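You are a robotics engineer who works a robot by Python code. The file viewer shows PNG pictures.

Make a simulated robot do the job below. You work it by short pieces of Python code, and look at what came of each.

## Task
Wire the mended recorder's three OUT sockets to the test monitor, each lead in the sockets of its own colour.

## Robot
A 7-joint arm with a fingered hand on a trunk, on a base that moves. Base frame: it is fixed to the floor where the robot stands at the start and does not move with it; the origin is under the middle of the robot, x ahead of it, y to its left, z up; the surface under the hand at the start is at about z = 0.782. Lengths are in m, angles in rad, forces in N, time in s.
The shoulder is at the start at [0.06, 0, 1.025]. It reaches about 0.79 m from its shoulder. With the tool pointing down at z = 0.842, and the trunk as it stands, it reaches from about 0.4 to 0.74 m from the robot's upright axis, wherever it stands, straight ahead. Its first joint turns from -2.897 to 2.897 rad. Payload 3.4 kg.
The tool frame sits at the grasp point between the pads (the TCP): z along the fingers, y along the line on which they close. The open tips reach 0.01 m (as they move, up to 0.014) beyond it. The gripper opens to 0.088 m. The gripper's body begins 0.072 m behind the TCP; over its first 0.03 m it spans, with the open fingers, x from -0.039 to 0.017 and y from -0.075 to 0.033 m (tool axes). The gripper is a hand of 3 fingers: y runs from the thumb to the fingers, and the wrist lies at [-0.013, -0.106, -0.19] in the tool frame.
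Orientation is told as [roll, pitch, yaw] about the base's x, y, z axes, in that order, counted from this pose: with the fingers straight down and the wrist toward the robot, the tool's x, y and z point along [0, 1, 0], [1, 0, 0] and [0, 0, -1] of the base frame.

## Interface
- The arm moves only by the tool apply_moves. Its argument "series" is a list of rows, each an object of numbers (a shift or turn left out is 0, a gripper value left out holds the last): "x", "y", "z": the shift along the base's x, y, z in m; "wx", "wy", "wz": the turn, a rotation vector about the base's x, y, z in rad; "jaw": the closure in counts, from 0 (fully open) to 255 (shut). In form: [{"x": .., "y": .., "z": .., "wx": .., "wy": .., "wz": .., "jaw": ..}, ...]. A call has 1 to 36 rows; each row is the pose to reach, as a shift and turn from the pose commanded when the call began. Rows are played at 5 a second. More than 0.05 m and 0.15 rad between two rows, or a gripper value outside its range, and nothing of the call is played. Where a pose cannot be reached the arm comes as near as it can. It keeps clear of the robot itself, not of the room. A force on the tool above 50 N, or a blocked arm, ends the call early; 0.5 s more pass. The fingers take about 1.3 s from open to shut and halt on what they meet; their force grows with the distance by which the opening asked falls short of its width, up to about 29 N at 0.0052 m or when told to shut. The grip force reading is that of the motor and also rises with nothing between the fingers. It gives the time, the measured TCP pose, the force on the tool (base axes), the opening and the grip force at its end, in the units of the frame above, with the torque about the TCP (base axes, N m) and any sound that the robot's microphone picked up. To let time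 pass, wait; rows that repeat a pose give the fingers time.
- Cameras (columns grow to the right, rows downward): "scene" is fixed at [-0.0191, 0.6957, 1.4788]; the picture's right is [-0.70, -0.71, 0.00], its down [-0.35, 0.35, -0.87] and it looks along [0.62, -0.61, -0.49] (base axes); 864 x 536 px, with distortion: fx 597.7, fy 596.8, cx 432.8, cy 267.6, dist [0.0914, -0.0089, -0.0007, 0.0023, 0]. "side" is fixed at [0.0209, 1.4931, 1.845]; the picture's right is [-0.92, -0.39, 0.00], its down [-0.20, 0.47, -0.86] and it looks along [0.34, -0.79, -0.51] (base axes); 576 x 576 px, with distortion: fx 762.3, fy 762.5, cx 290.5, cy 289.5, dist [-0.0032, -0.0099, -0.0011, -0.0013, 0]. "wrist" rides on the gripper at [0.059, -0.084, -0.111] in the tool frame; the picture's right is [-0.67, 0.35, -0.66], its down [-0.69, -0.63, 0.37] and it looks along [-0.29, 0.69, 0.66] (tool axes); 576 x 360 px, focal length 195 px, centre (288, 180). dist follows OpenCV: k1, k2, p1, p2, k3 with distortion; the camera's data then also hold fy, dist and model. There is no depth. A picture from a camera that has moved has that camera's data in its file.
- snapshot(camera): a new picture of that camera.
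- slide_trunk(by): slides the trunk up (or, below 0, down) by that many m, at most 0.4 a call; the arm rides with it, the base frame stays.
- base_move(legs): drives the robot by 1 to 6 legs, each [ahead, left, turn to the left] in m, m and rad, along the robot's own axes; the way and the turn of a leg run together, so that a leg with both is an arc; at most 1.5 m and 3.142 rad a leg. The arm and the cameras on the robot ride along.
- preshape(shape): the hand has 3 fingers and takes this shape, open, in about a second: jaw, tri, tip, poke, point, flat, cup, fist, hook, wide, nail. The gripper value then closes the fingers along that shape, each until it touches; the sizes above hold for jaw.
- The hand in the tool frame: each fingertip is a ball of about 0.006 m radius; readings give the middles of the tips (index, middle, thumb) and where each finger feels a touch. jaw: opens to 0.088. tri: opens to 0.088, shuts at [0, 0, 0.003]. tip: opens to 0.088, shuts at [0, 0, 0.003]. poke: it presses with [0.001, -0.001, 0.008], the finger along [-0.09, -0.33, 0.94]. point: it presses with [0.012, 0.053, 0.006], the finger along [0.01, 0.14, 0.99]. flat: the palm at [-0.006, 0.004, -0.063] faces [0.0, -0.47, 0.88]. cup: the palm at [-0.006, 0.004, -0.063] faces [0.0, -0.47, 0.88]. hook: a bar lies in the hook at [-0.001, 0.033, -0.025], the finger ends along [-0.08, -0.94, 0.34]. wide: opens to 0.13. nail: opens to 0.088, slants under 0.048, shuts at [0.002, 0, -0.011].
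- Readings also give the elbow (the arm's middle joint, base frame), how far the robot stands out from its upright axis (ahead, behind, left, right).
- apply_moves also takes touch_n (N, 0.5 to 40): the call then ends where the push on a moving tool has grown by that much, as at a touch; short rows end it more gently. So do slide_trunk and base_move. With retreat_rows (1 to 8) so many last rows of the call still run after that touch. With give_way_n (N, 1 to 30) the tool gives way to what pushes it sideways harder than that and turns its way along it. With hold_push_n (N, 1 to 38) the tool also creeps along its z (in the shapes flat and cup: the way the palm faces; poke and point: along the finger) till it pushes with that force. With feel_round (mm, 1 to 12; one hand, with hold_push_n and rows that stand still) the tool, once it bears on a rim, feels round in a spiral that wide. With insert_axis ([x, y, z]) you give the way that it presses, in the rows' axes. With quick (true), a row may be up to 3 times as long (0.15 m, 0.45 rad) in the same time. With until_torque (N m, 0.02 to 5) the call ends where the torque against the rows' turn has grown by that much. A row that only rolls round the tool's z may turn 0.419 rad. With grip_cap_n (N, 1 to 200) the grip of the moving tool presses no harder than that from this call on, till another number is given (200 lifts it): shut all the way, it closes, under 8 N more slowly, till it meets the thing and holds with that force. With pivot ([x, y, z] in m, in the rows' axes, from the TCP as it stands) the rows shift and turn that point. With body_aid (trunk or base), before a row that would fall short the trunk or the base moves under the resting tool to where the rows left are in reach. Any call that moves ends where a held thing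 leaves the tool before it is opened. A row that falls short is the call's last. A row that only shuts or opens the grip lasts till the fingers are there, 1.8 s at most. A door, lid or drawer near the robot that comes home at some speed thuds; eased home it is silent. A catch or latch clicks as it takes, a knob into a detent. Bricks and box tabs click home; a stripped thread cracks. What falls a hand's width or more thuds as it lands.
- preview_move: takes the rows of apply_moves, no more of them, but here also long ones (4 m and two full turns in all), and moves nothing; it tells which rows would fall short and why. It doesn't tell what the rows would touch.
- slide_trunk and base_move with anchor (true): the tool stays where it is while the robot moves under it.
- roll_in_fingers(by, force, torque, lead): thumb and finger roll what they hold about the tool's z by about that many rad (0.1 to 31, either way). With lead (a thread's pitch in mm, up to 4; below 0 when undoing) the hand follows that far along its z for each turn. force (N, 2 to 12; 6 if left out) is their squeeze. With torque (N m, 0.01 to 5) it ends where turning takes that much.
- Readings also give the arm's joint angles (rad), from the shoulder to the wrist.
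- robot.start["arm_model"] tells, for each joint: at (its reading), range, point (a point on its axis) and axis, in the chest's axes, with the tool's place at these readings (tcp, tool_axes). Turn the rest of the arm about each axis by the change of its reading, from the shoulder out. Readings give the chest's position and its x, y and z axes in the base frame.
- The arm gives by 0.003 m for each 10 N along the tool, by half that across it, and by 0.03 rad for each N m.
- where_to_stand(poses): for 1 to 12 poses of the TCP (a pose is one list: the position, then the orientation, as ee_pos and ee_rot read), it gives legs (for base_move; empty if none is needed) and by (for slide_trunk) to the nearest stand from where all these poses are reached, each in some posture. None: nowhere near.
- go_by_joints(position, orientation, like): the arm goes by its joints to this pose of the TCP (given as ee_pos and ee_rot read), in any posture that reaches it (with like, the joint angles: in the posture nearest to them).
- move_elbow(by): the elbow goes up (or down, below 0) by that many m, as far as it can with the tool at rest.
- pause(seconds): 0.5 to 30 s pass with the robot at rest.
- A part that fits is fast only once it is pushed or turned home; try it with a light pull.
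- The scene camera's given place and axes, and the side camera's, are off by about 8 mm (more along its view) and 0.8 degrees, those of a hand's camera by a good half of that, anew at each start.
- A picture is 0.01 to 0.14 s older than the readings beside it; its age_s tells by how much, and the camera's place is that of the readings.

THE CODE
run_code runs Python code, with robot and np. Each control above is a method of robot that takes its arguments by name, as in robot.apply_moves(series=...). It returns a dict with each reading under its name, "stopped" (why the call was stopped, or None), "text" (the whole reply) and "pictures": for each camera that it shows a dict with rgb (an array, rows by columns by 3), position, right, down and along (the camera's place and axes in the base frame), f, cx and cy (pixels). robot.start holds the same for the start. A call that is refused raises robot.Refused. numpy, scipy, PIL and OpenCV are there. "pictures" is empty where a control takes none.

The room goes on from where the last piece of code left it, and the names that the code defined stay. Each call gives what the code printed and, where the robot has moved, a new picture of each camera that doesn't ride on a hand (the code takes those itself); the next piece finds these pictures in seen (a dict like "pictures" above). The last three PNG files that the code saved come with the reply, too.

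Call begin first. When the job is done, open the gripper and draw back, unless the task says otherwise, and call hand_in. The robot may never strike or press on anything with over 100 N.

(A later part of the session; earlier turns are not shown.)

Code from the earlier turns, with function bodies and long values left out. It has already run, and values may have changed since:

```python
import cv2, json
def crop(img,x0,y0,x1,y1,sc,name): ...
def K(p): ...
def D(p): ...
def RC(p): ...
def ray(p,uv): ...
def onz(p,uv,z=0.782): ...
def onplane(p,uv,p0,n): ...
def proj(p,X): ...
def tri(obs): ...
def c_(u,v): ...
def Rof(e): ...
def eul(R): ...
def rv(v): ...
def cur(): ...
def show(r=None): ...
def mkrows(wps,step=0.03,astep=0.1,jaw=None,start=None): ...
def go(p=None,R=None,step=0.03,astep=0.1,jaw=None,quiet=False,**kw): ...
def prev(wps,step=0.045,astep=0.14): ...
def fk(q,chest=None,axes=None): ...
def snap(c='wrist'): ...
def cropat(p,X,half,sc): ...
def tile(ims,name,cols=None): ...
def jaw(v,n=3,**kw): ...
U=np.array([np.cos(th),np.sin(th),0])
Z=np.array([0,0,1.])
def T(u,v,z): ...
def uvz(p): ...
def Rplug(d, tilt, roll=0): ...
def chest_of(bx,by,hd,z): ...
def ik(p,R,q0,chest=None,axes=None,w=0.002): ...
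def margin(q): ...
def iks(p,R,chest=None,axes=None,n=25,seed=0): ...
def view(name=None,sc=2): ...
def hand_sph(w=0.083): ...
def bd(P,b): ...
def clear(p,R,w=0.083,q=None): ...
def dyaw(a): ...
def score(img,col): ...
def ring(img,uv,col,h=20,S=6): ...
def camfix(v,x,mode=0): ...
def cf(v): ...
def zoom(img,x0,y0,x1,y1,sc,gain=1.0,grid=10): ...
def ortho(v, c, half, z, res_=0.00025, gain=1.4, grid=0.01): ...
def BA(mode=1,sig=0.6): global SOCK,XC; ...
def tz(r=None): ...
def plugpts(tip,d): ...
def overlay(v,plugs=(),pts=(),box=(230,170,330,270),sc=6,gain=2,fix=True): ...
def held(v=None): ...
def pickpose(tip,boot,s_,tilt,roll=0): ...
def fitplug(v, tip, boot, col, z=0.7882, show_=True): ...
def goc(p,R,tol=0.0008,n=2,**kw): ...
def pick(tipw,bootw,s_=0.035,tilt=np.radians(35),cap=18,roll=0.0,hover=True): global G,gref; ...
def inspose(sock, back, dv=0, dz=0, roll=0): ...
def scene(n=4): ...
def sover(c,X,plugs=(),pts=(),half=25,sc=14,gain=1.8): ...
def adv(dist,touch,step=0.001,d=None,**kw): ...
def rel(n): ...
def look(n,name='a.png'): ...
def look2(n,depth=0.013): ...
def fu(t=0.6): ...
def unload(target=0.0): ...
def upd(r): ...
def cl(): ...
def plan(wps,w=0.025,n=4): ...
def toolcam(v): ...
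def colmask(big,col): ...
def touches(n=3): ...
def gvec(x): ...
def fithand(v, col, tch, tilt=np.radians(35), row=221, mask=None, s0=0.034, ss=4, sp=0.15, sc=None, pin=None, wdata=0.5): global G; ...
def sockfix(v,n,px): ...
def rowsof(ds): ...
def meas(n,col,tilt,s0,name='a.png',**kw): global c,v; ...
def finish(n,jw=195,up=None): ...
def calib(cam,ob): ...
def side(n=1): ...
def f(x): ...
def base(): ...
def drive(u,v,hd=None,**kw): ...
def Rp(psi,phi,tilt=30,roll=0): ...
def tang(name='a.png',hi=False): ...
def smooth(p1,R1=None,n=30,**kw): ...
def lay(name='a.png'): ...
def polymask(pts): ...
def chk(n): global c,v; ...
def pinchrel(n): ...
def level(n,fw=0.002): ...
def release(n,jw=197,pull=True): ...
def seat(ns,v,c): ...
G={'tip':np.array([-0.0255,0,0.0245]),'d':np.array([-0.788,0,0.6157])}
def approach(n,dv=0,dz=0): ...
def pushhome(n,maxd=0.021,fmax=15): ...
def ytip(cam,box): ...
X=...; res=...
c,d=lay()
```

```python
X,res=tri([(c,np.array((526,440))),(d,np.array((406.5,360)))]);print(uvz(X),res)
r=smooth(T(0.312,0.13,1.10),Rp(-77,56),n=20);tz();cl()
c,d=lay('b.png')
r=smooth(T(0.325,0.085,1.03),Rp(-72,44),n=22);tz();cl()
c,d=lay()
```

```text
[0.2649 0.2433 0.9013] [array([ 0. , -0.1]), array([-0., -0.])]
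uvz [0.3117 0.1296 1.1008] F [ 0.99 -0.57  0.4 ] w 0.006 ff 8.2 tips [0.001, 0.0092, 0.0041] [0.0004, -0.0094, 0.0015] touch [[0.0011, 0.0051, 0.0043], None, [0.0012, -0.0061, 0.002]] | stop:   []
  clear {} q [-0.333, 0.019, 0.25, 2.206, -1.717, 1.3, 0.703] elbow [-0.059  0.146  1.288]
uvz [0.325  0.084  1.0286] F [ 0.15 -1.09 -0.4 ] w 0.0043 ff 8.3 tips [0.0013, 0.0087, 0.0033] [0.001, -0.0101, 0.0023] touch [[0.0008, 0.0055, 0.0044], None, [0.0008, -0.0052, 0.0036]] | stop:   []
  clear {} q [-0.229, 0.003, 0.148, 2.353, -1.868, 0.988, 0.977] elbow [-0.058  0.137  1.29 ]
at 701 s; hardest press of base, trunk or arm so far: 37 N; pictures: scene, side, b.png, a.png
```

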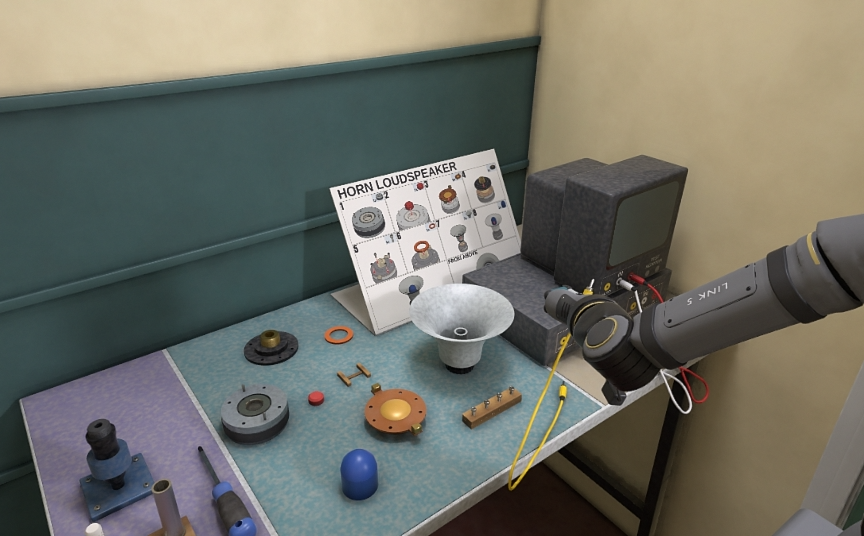

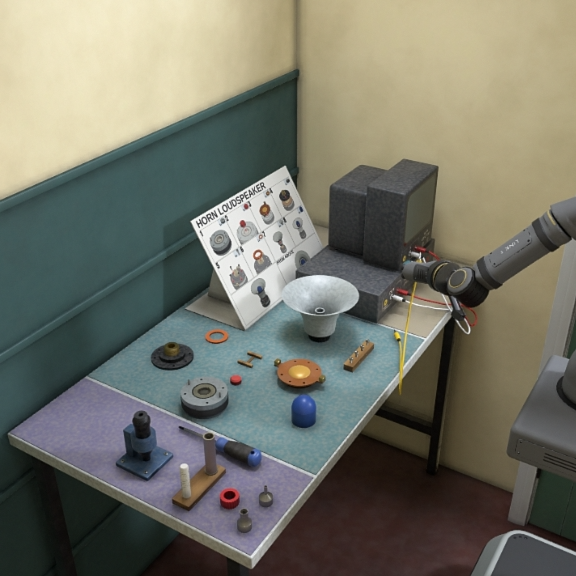

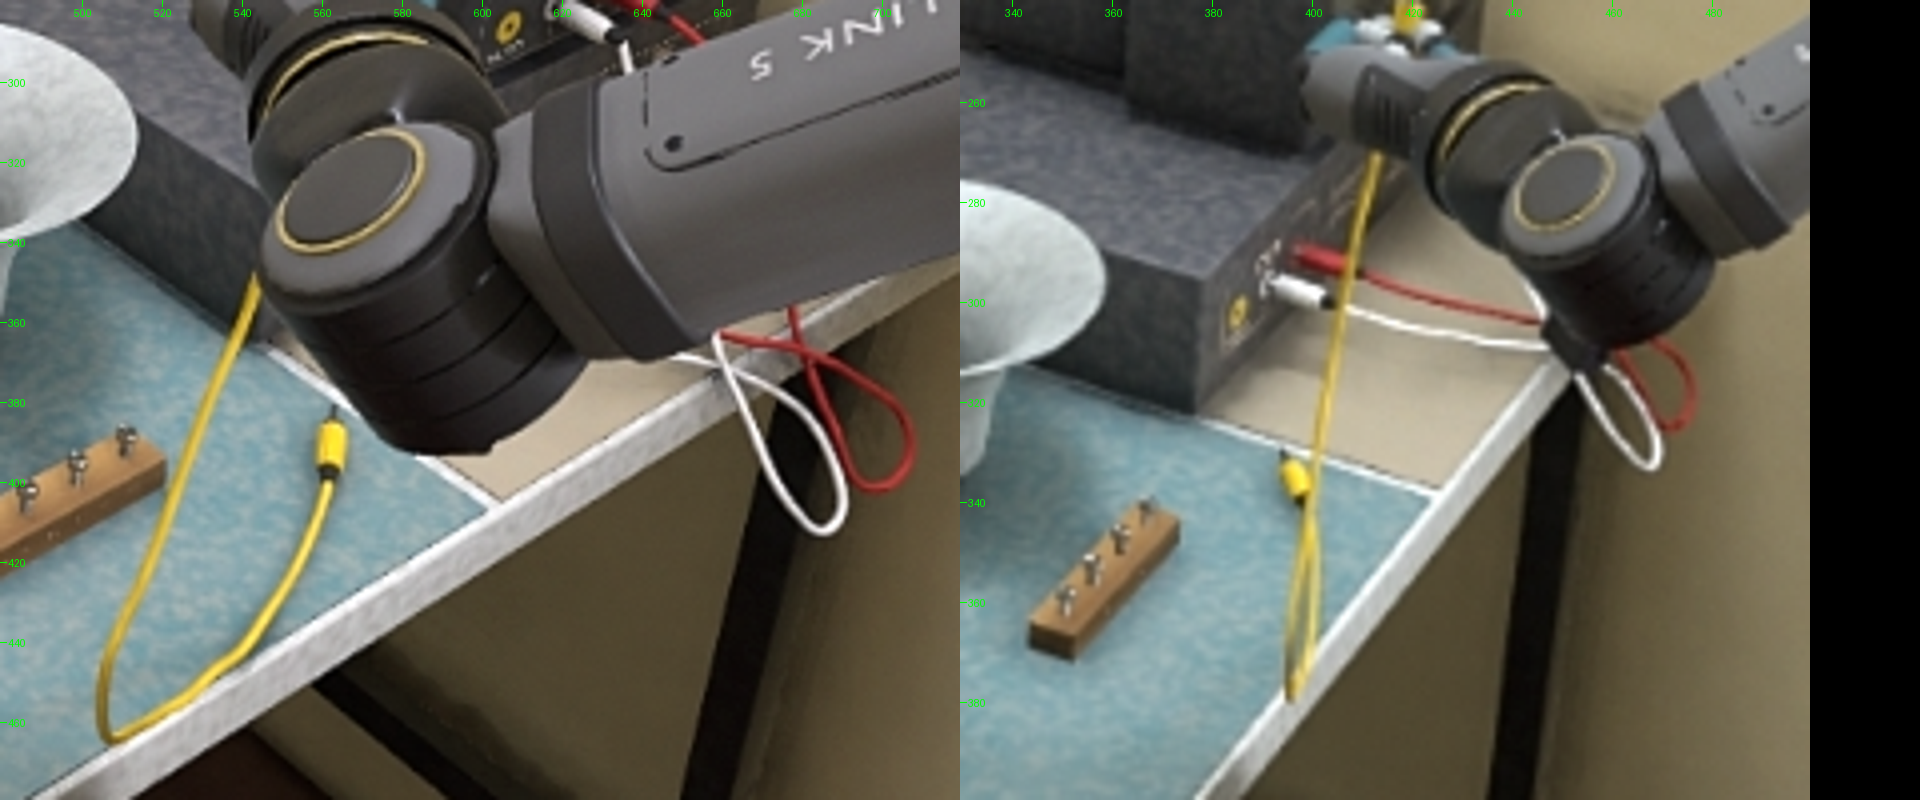

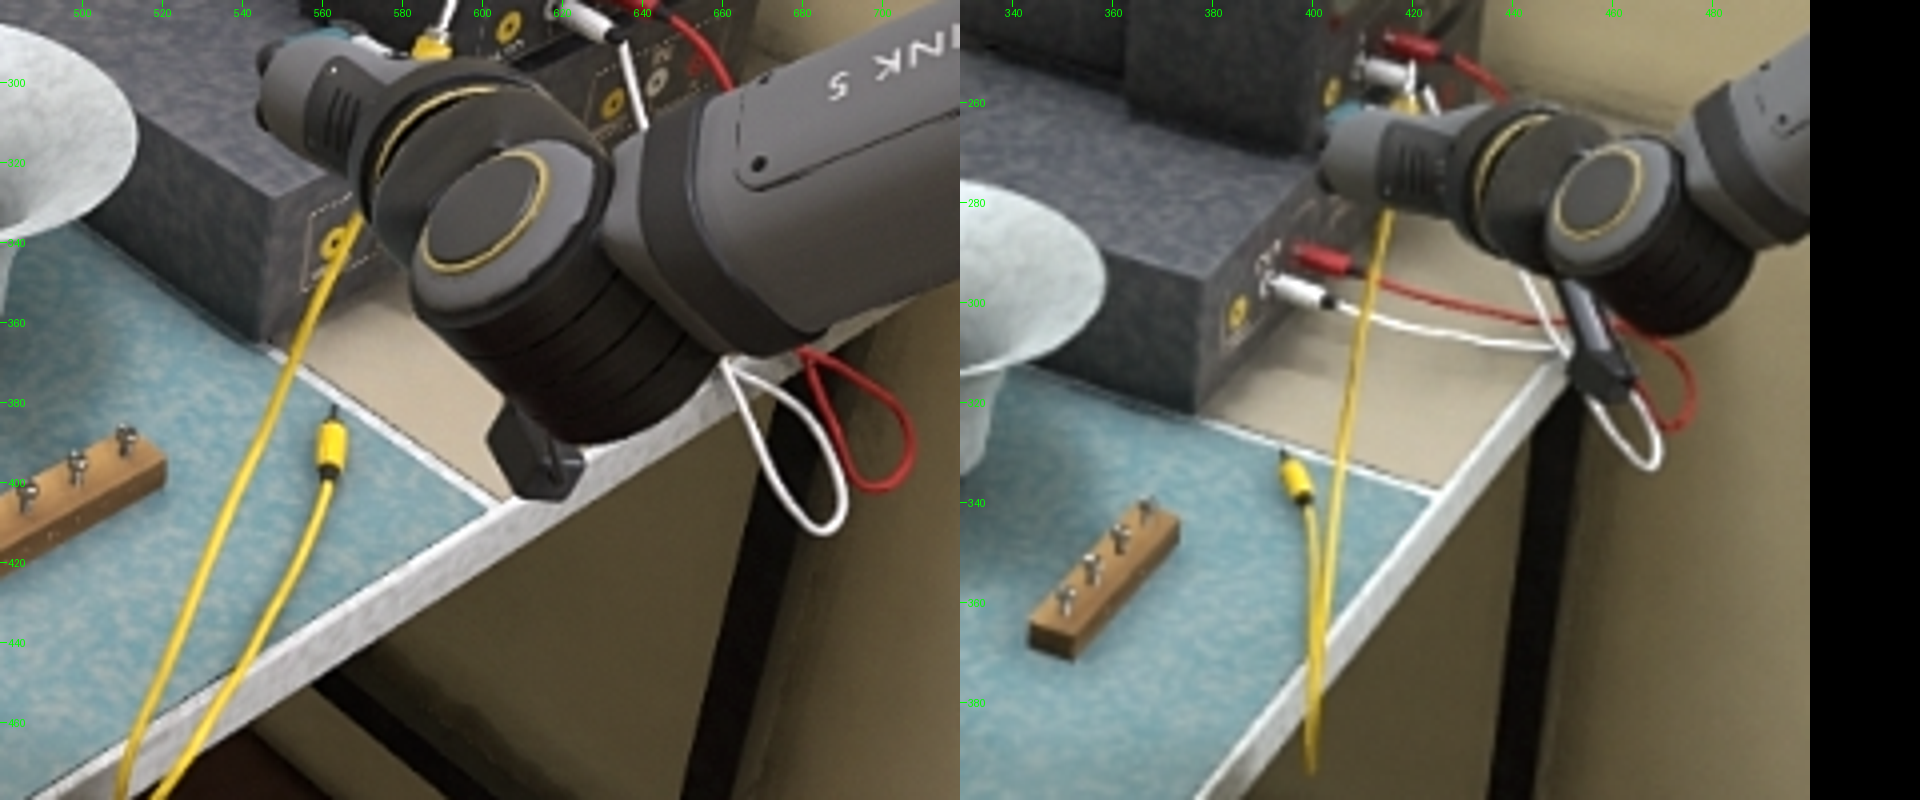

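```python
r=smooth(T(0.325,0.04,0.96),Rp(-63,28),n=24);tz();cl()
c,d=lay('b.png')
r=upd(robot.move_elbow(by=-0.10));tz();cl()
wps=[(T(0.345,-0.005,0.91),Rp(-35,12,30,-0.1)),(T(0.368,-0.038,0.875),Rp(0,4,30,-0.2))]
plan(wps);print(robot.preview_move(series=mkrows(wps,0.05,0.15))['text'][:300])
c,d=lay()
```

```text
uvz [0.3233 0.041  0.9623] F [ 0.38  0.16 -0.1 ] w 0.0043 ff 8.5 tips [0.0013, 0.0087, 0.0033] [0.001, -0.0101, 0.0023] touch [[0.0008, 0.005, 0.0033], None, [0.0008, -0.0064, 0.0033]] | stop:   []
  clear {} q [-0.073, -0.028, -0.028, 2.47, -2.347, 0.536, 1.393] elbow [-0.064  0.123  1.288]
uvz [0.3234 0.0405 0.9626] F [-0.48 -0.17 -0.2 ] w 0.0043 ff 7.7 tips [0.0013, 0.0087, 0.0033] [0.001, -0.0101, 0.0023] touch [[0.0008, 0.0045, 0.0038], None, [0.0008, -0.005, 0.0032]] | stop:   []
  clear {} q [-1.663, -0.904, -1.456, 2.468, -2.306, 1.138, 0.663] elbow [-0.042 -0.077  1.19 ]
  plan q [-1.47 -0.88 -1.67  2.22 -1.59  0.3  -0.39] err 0.0001 margin 0.35 elbow [-0.08 -0.08  1.19]
  plan q [-1.71 -1.09 -1.87  1.7  -0.48  0.77 -2.06] err 0.0 margin 0.38 elbow [-0.03 -0.11  1.14]
  plan clear {}
every row is in reach
fingertips at the last pose, as now bent (base frame): [[0.362, -0.082, 0.868], [0.339, -0.079, 0.918], [0.358, -0.099, 0.873]]
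at 709 s; hardest press of base, trunk or arm so far: 37 N; pictures: scene, side, b.png, a.png
```

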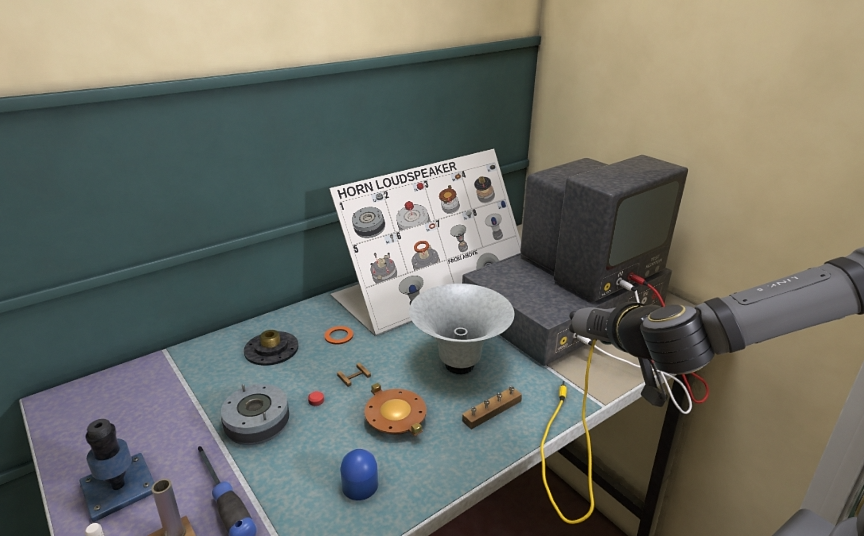

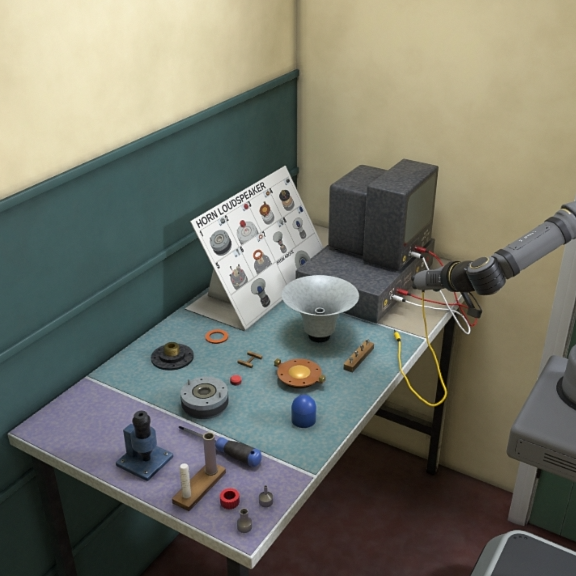

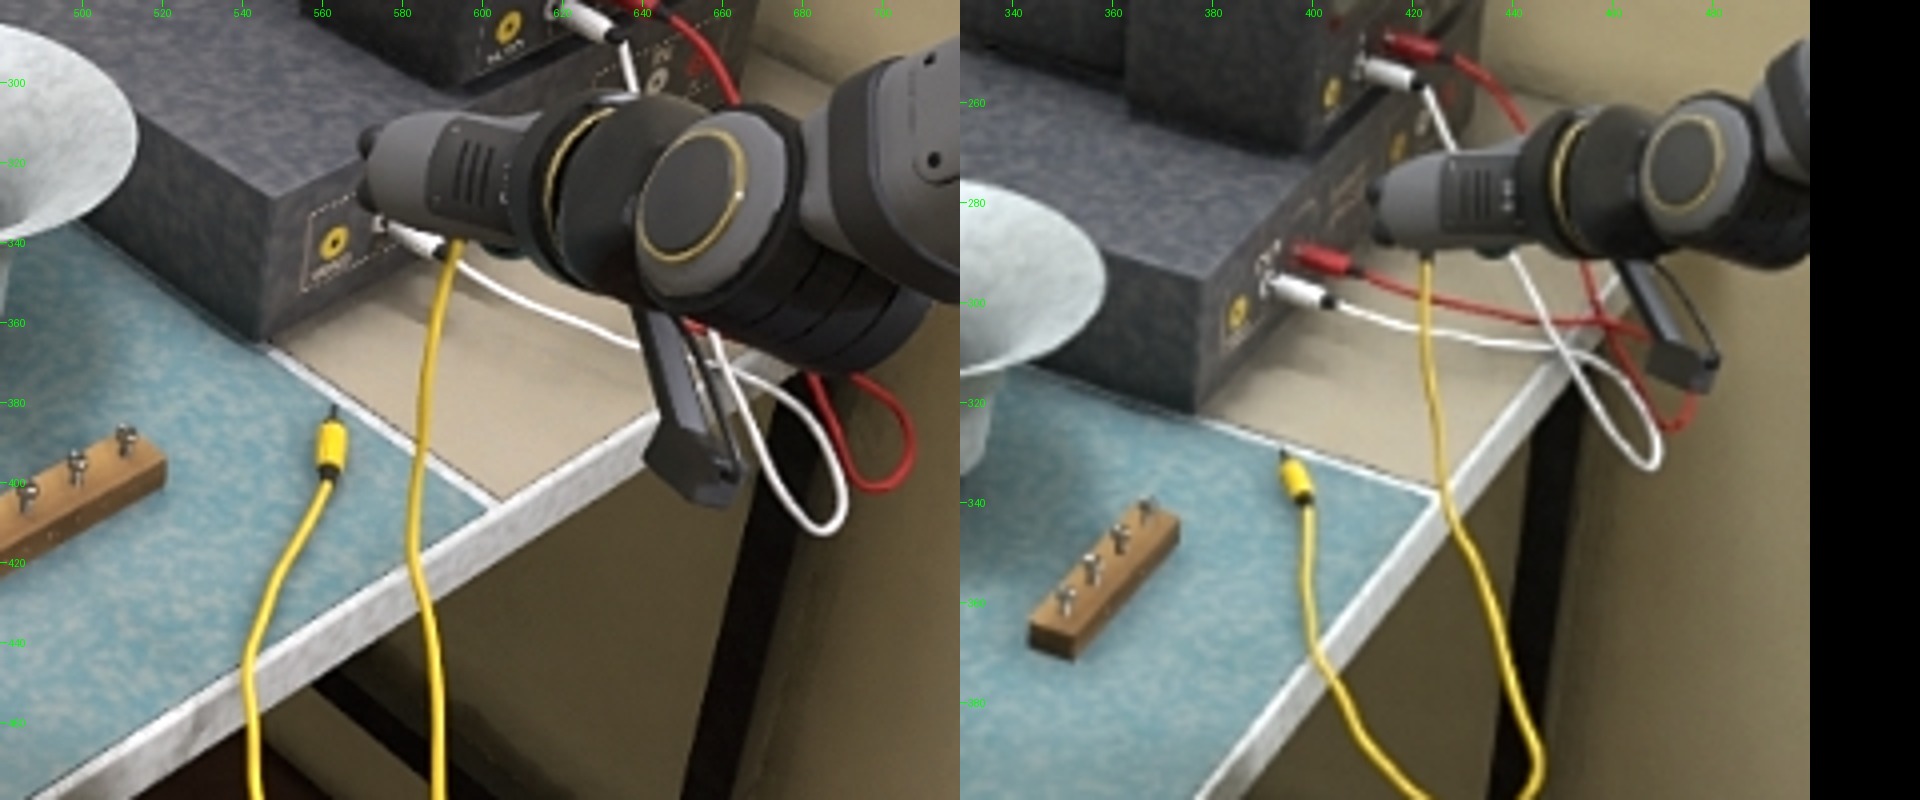

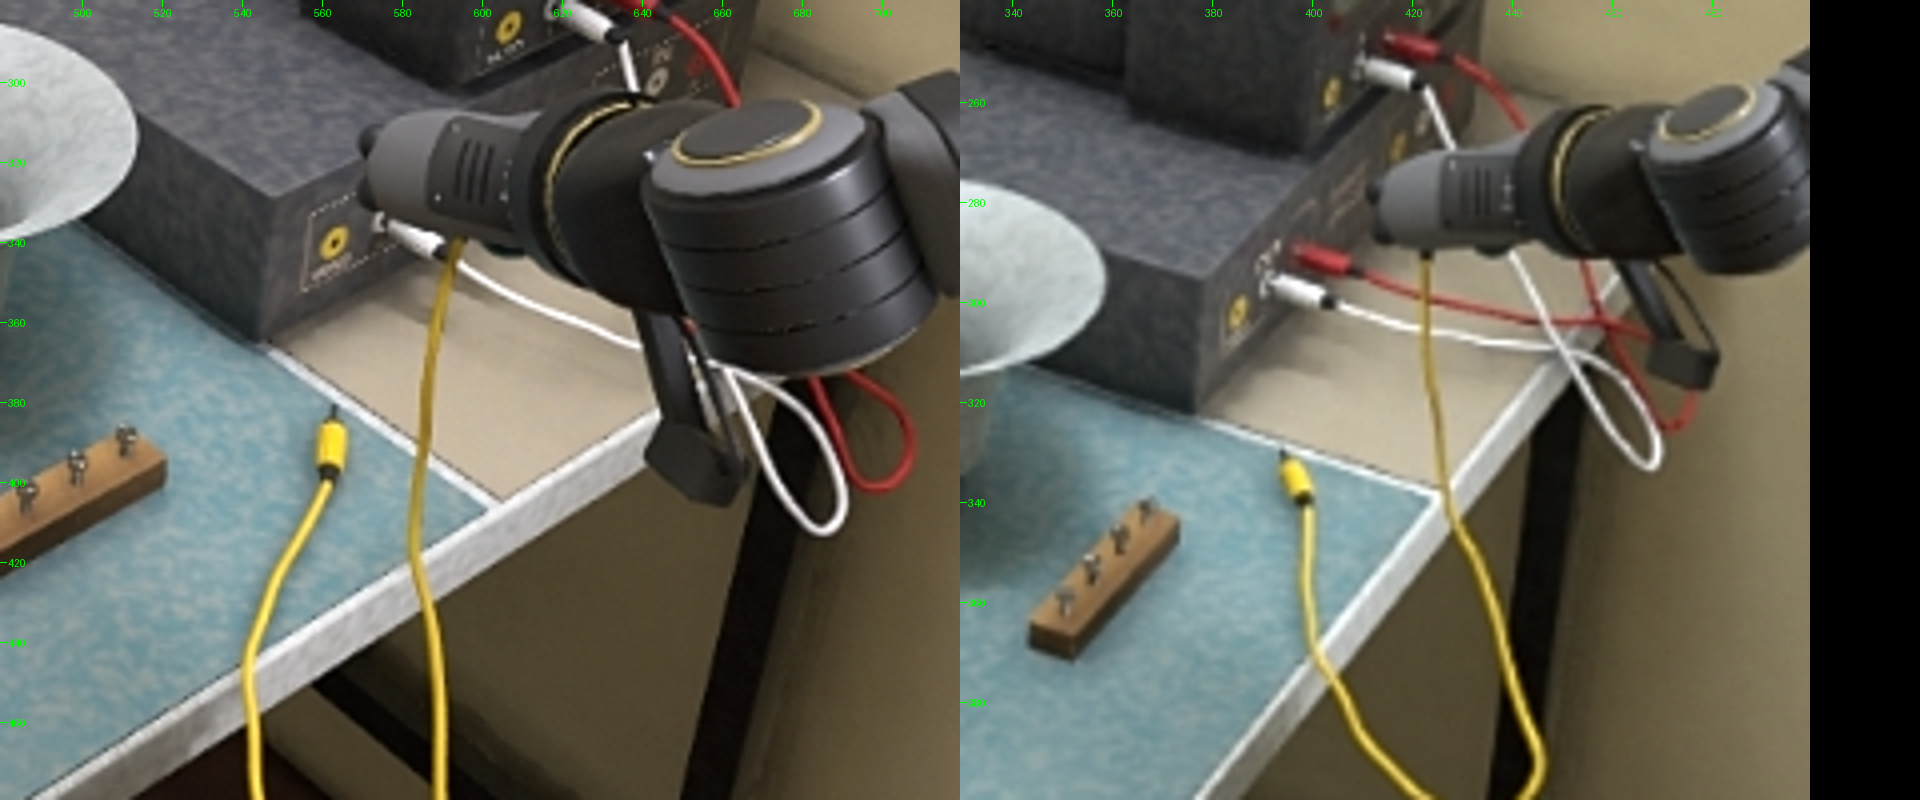

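```python
r=smooth(*wps[0],n=26);tz();cl()
c,d=lay('b.png')
r=smooth(*wps[1],n=28);tz();cl()
c,d=lay()
print({k:uvz(s).round(4) for k,s in SOCK.items()})
```

```text
uvz [ 0.3448 -0.0038  0.9074] F [0.38 0.86 0.  ] w 0.0045 ff 7.8 tips [0.001, 0.0083, 0.0043] [0.001, -0.0101, 0.0023] touch [[0.0011, 0.0046, 0.0035], None, [0.0002, -0.006, 0.0034]] | stop:   []
  clear {} q [-1.475, -0.85, -1.695, 2.217, -1.574, 0.26, -0.393] elbow [-0.078 -0.08   1.196]
uvz [ 0.3685 -0.0389  0.8766] F [ 0.31  0.65 -0.1 ] w 0.0049 ff 8.3 tips [0.0018, 0.0071, 0.0041] [0.001, -0.0101, 0.0023] touch [[0.0019, 0.0052, 0.0037], None, [0.0003, -0.0064, 0.0027]] | stop:   []
  clear {} q [-1.676, -1.213, -1.758, 1.689, -0.693, 0.843, -1.927] elbow [-0.035 -0.119  1.115]
{'iR': array([ 0.448 , -0.3128,  0.8267]), 'iW': array([ 0.4469, -0.2779,  0.8278]), 'iY': array([ 0.4473, -0.2438,  0.8277]), 'mR': array([ 0.4524, -0.2227,  0.9019]), 'mW': array([ 0.4527, -0.1887,  0.9018]), 'mY': array([ 0.4528, -0.1546,  0.9018]), 'oR': array([ 0.4482, -0.1116,  0.8278]), 'oW': array([ 0.4486, -0.0774,  0.8276]), 'oY': array([ 0.4488, -0.0435,  0.8277])}
at 721 s; hardest press of base, trunk or arm so far: 37 N; pictures: scene, side, b.png, a.png
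```

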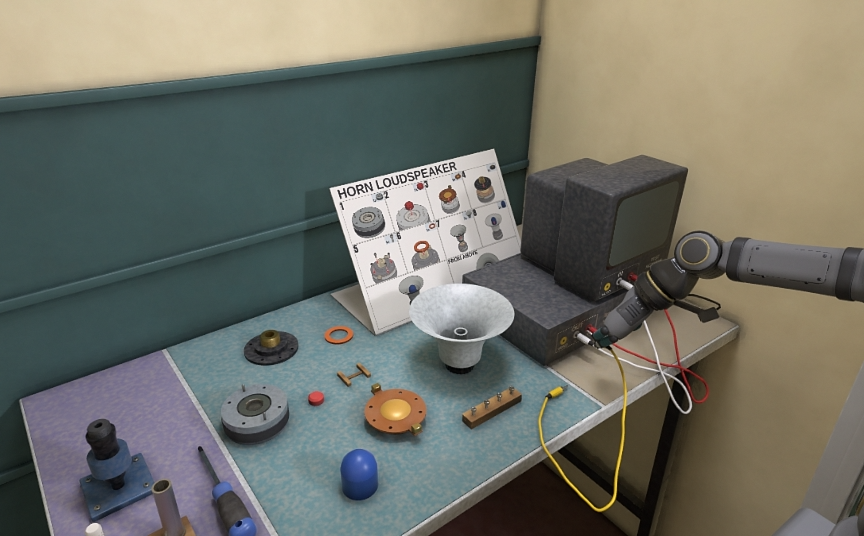

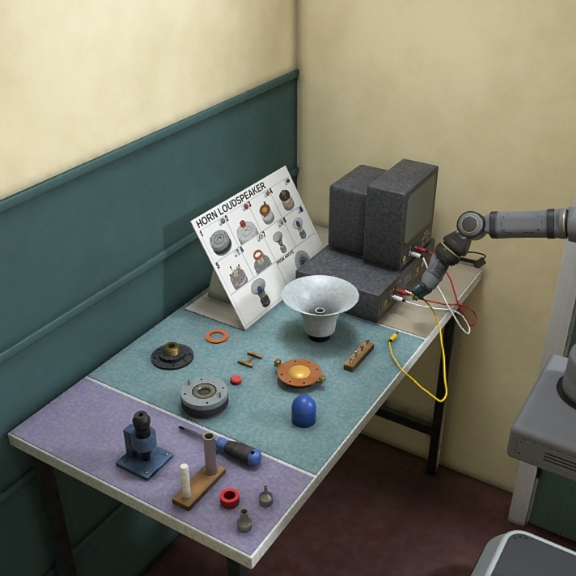

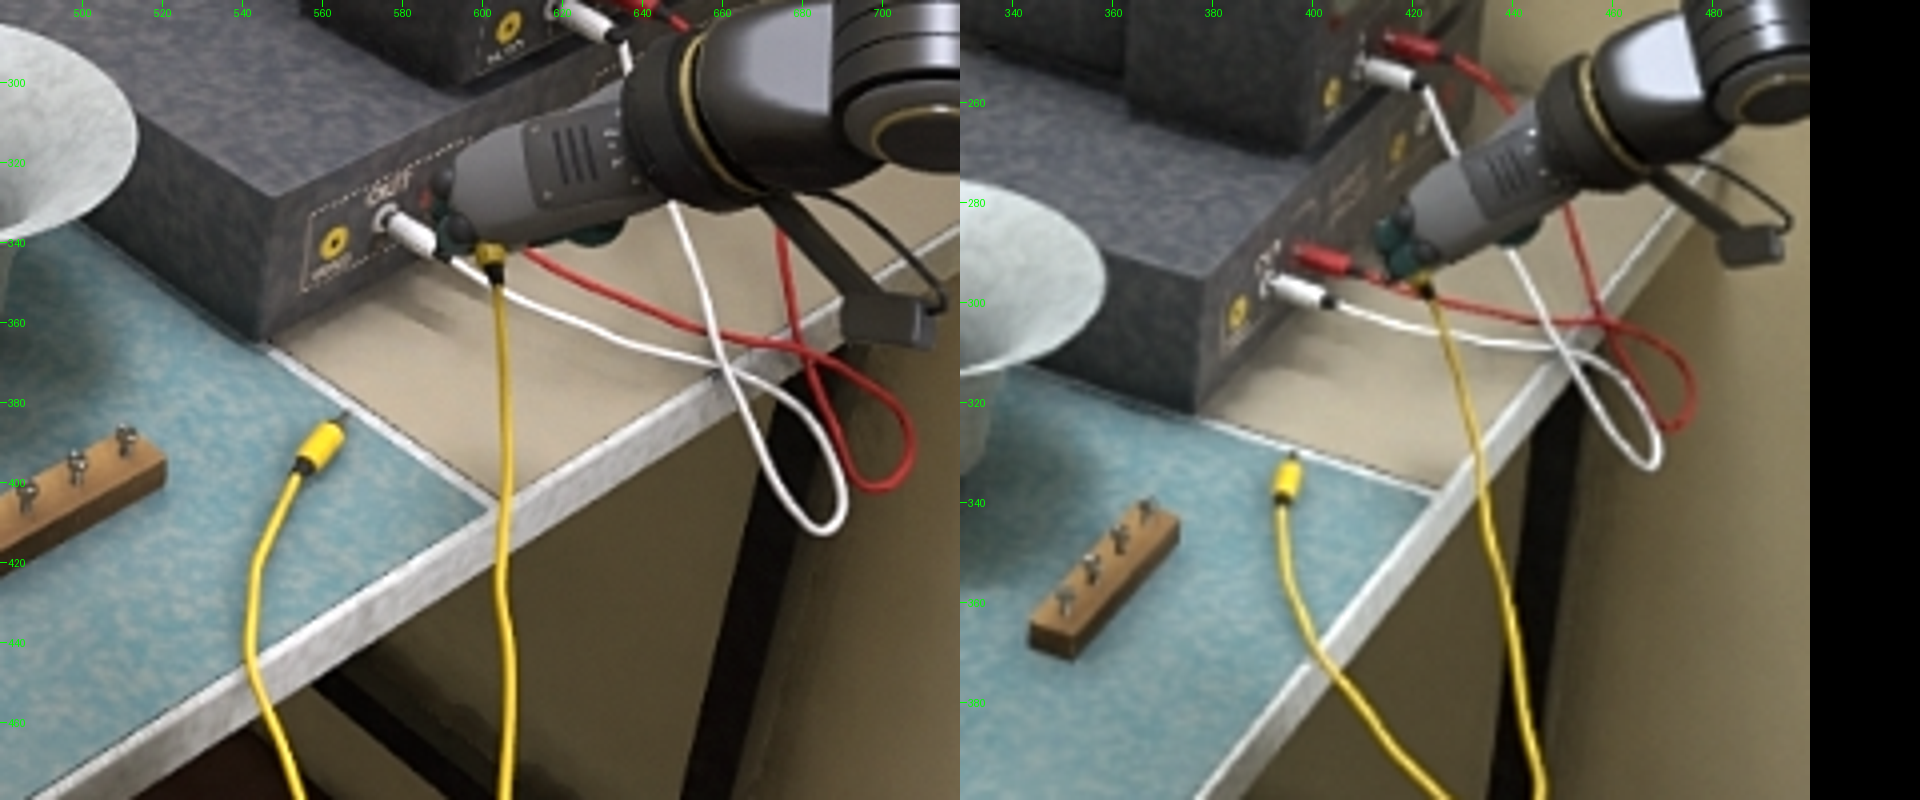

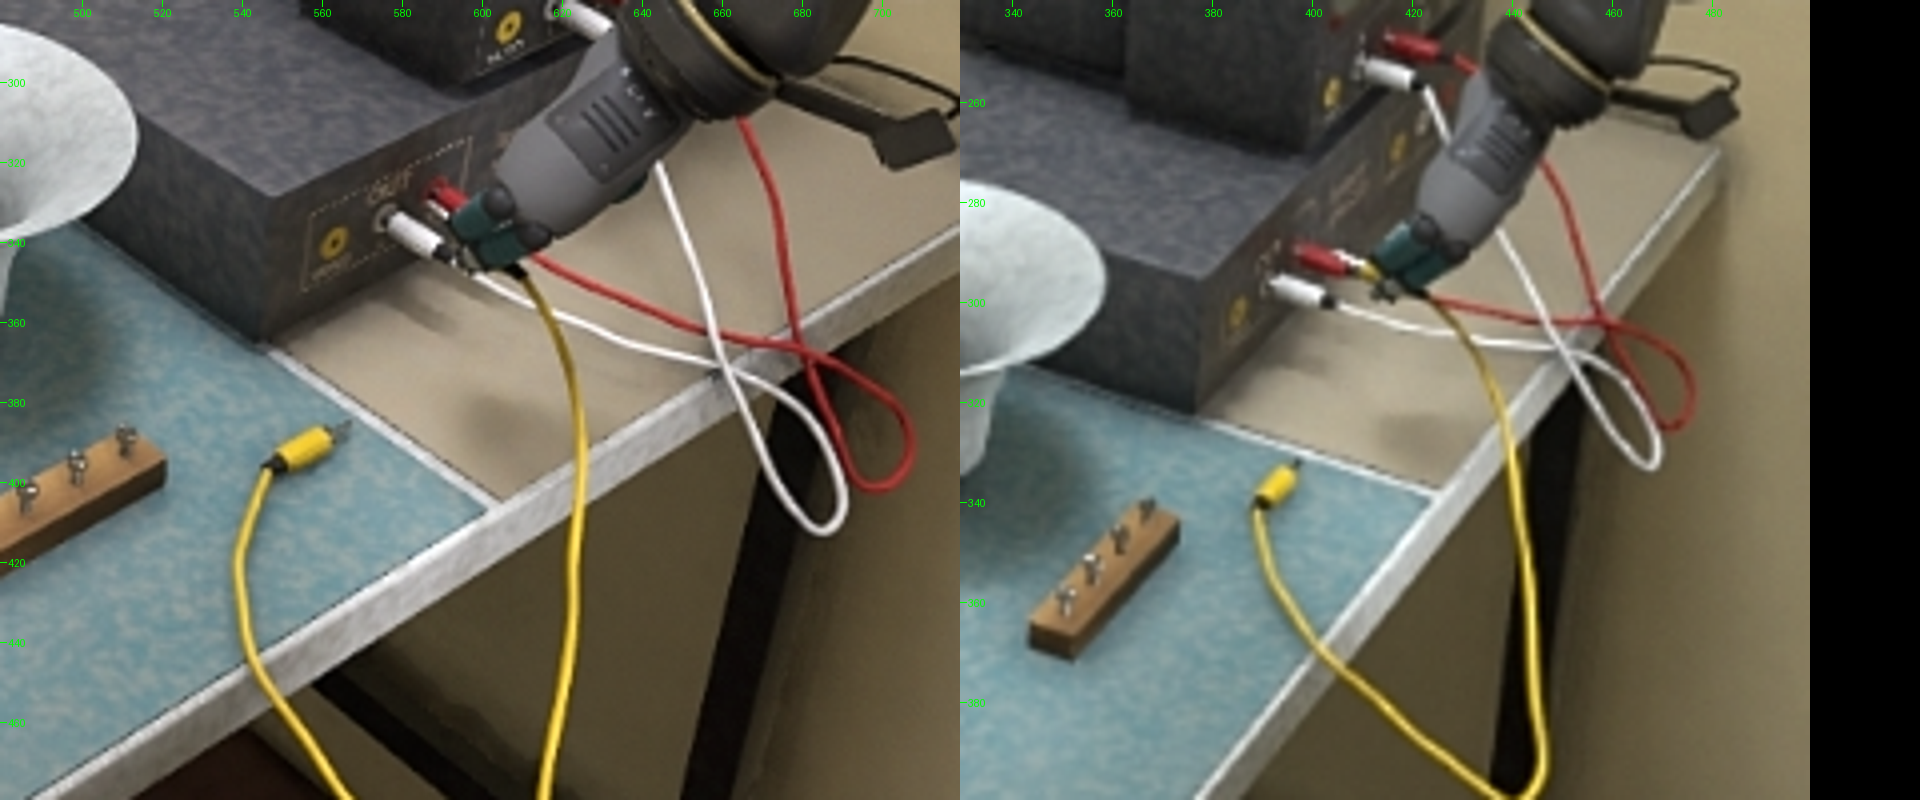

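```python
tch=touches(2);v=view()
fithand(v,'Y',tch,tilt=np.radians(15),s0=0.033,ss=2)
i1=overlay(v,[held(v)],[SOCK['oY']],box=(245,180,315,270),sc=7,gain=1.6)
R_=Rplug(U,np.radians(25),-0.25)
p1=SOCK['oY']-0.022*U-R_@G['tip']
print(uvz(p1),uvz(R_@G['d']));plan([(p1,R_)])
r=go(p1+0.012*Z-0.008*U,R_,step=0.004,astep=0.03,quiet=True,touch_n=3);tz()
r=goc(p1,R_,step=0.003);tz();cl()
v=view();c=scene(4)
tile([i1,overlay(v,[held(v)],[SOCK['oY']],box=(245,180,315,270),sc=7,gain=1.6),sover(c,held()[0],[held()],[SOCK['oY']],half=15,sc=20,gain=1.5),sover(c,held()[0],half=15,sc=20,gain=1.5)],'a.png',2)
```

```text
fit s,y,n mm [33.7 -0.4  3.9] pitch,yaw deg [18.2 -5.8] tip [-0.0306 -0.0038  0.0142] touch [[0.0018, 0.0049, 0.0036], [0.0008, -0.0058, 0.003]]
[ 0.393  -0.0398  0.8267] [ 0.988  -0.0686  0.1384]
  plan q [-1.97 -1.13 -2.05  1.46 -0.52  0.86 -1.98] err 0.0 margin 0.33 elbow [ 0.03 -0.09  1.12]
  plan clear {'table': (0.032, 0), 'rec': (0.044, 6)}
uvz [ 0.3853 -0.0394  0.8374] F [ 0.13 -0.18  0.2 ] w 0.0049 ff 8.0 tips [0.0006, 0.0082, 0.0044] [0.001, -0.0101, 0.0023] touch [[0.0005, 0.0051, 0.0045], None, [0.001, -0.0058, 0.0032]] | stop:   []
uvz [ 0.3937 -0.0397  0.8281] F [ 0.07 -0.5   0.1 ] w 0.0049 ff 8.7 tips [0.0006, 0.0082, 0.0044] [-0.0001, -0.0102, 0.0022] touch [[0.0014, 0.005, 0.0042], None, [0.0001, -0.0062, 0.002]] | stop:   []
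  clear {'table': (0.035, 0), 'rec': (0.043, 6)} q [-1.911, -1.248, -1.902, 1.475, -0.742, 0.918, -1.852] elbow [ 0.022 -0.103  1.1  ]
at 727 s; hardest press of base, trunk or arm so far: 37 N; pictures: scene, side, a.png
```

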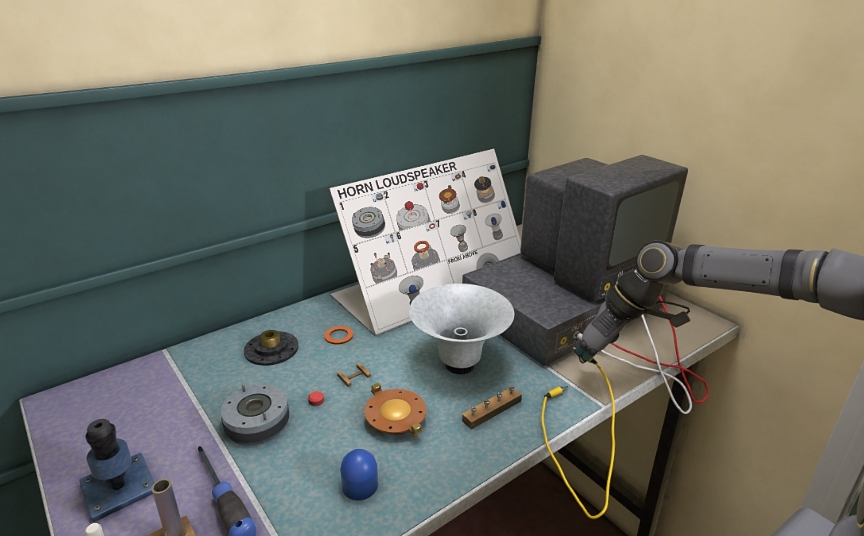

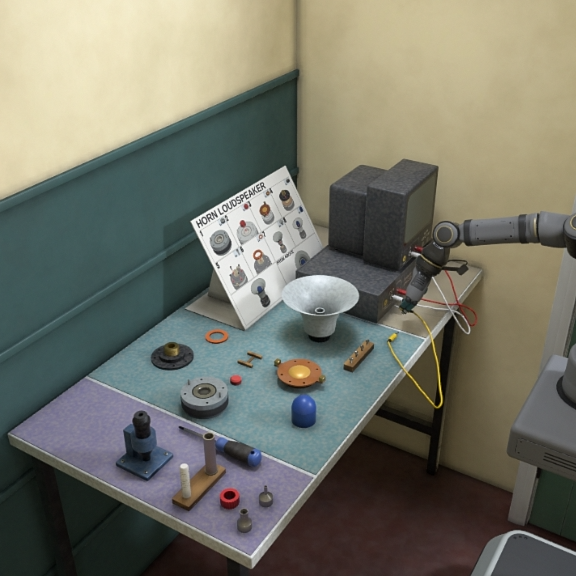

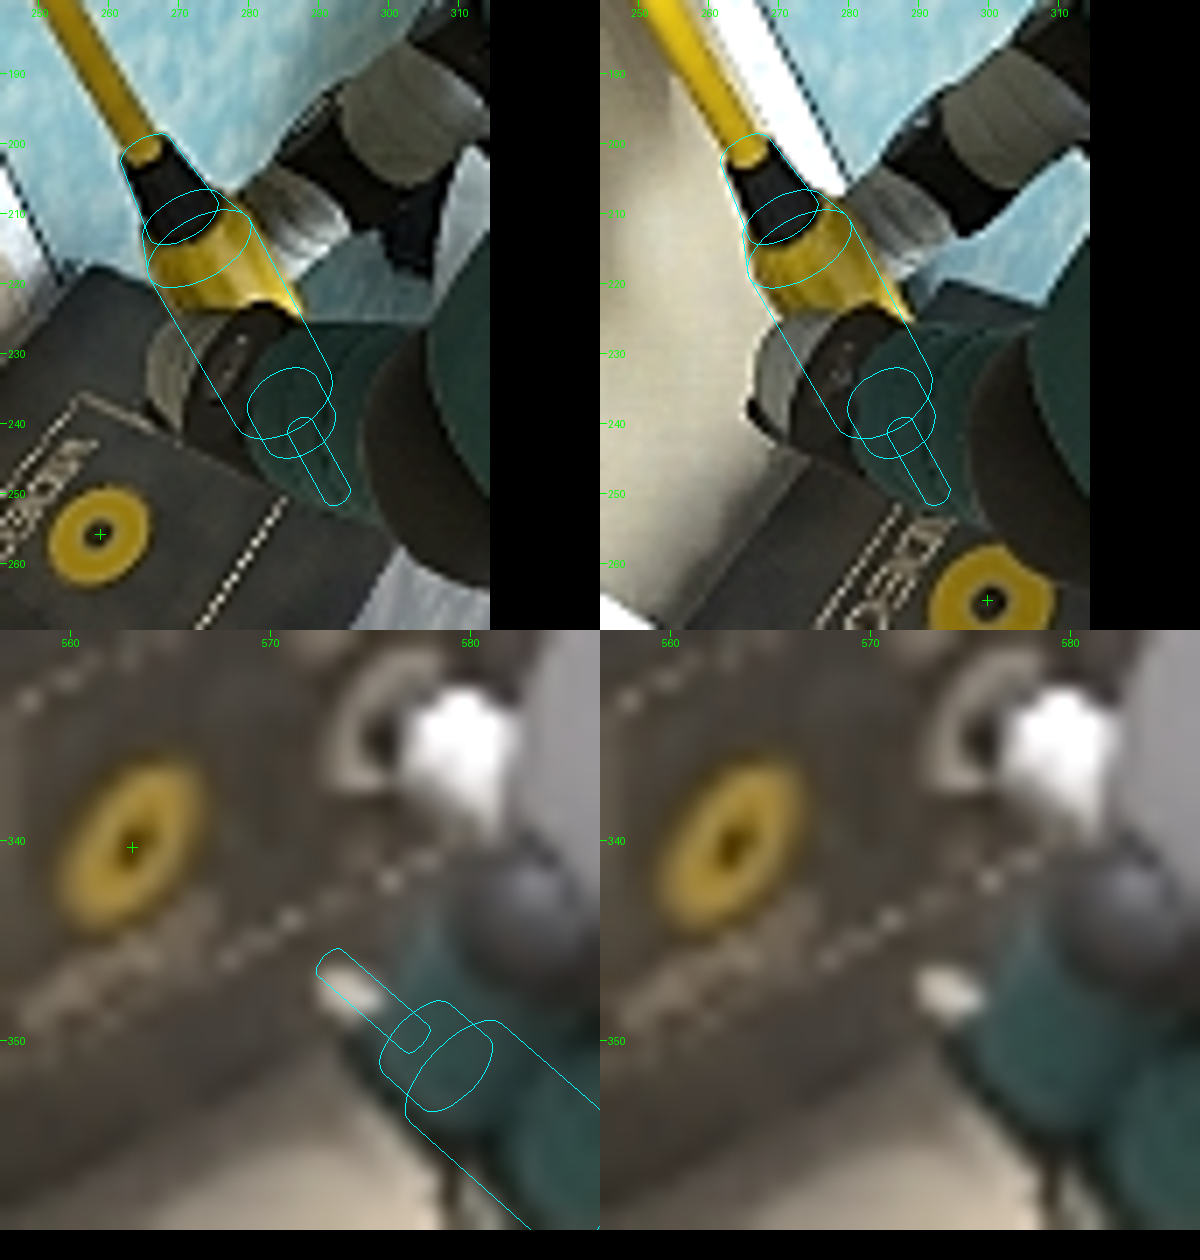

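```python
tch=touches(2);v=view();c=scene(6)
fithand(v,'Y',tch,tilt=np.radians(17),s0=0.0335,ss=2,sc=c,pin=[(0.0005,(572.8,346.9))])
rel('oY');print(uvz(held()[1]))
d=side(4)
tile([overlay(v,[held(v)],[SOCK['oY']],box=(245,180,315,270),sc=7,gain=1.6),sover(c,held()[0],[held()],[SOCK['oY']],half=15,sc=20,gain=1.5),sover(d,held()[0],[held()],[SOCK['oY']],half=15,sc=20,gain=1.5),sover(d,held()[0],half=15,sc=20,gain=1.5)],'a.png',2)
```

```text
fit s,y,n mm [33.4 -0.4  3.8] pitch,yaw deg [21.9 -4.5] tip [-0.0295 -0.003   0.0159] touch [[0.0006, 0.0052, 0.004], [0.0004, -0.006, 0.0029]]
   tip rel oY [-21.7   0.2  -0.5]
[ 0.9953 -0.0632  0.0735]
at 728 s; hardest press of base, trunk or arm so far: 37 N; pictures: scene, side, a.png
```

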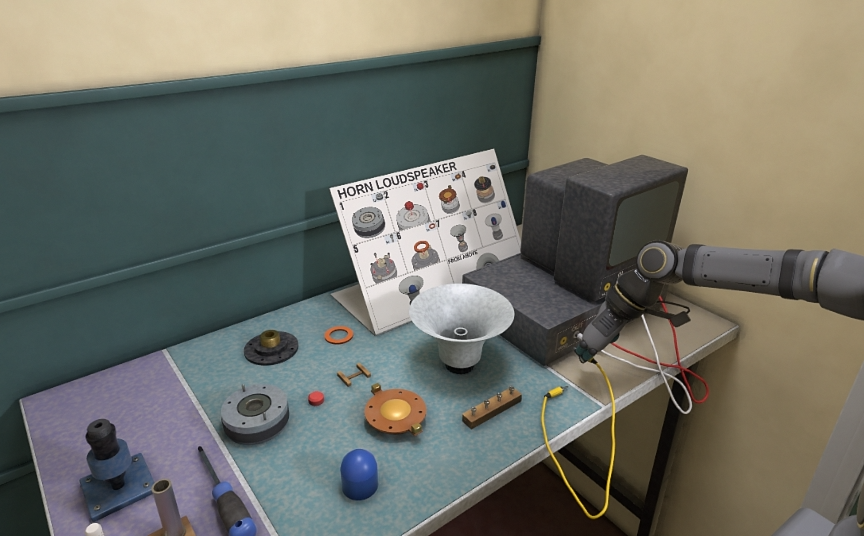

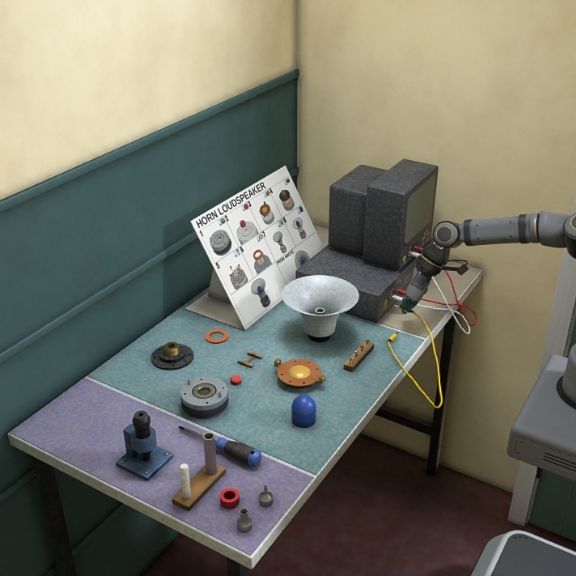

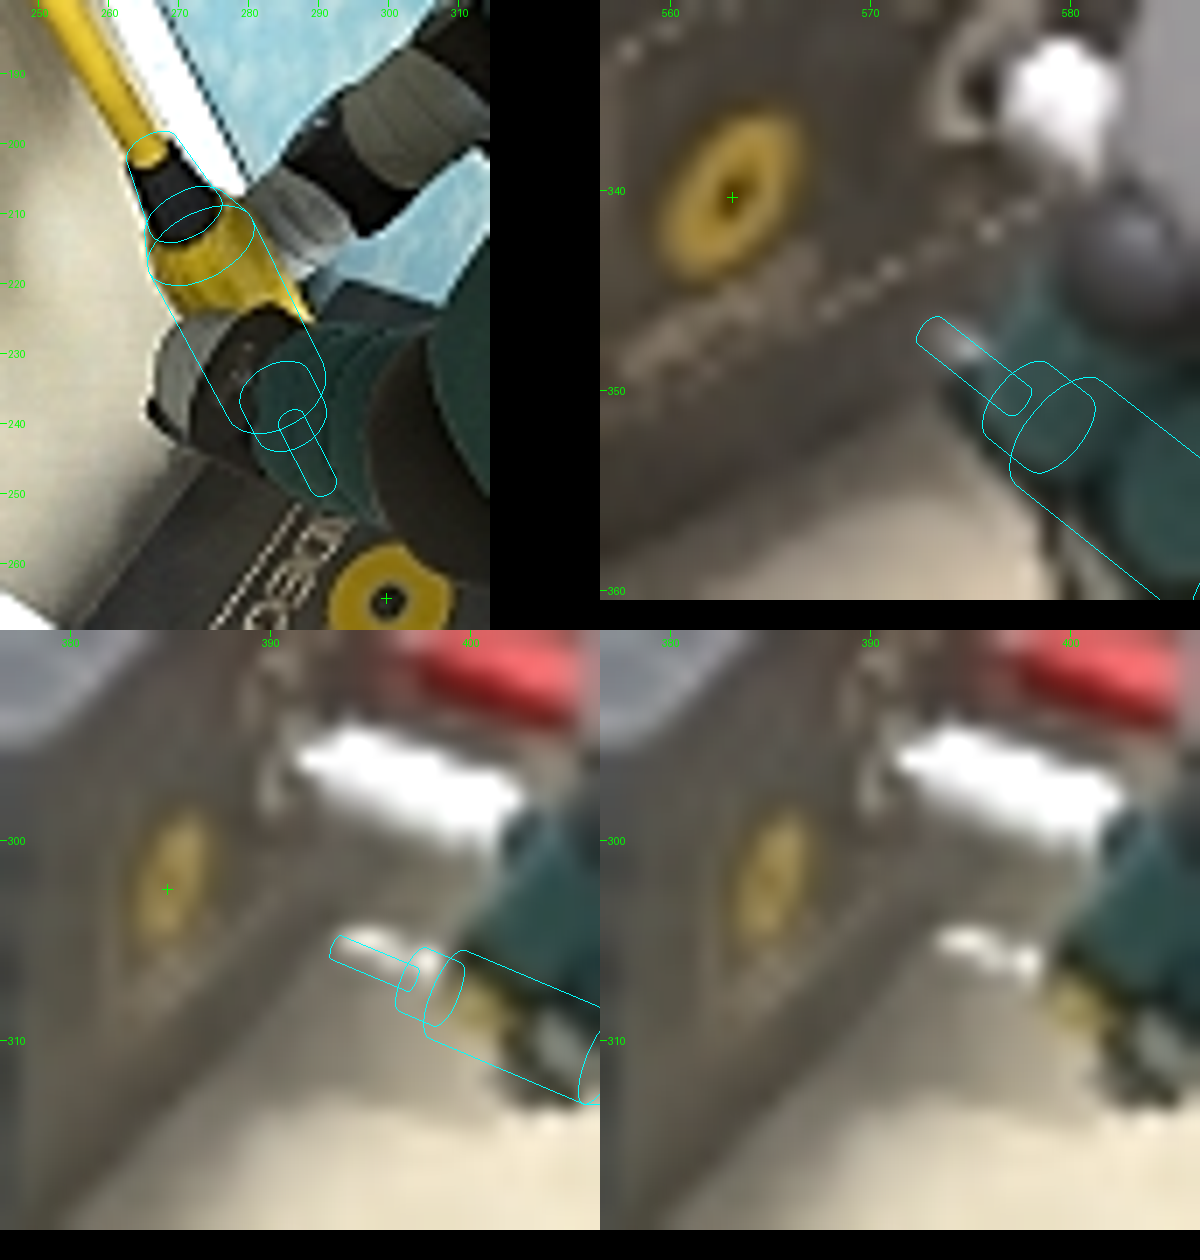

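```python
approach('oY',dz=-0.0004)
print(fu(0.6))
chk('oY')
```

```text
tip rel oY [-10.   -0.6  -0.8]
   tip rel oY [-4.8  0.2 -0.6]
   tip rel oY [-2.7 -0.7 -0.2]
uvz [ 0.4171 -0.0382  0.8281] F [-0.68 -0.2  -1.  ] w 0.0043 ff 10.8 tips [0.0006, 0.0082, 0.0044] [-0.0001, -0.0102, 0.0022] touch [[-0.0003, 0.0057, 0.0043], None, [-0.0005, -0.0064, 0.002]] | stop: stopped in row 7: the force on the tool changed by as much a  []
   tip rel oY [ 1.8  1.8 -0.8]
[-0.9388  0.4926 -0.35  ]
at 734 s; hardest press of base, trunk or arm so far: 37 N; pictures: scene, side, a.png
```

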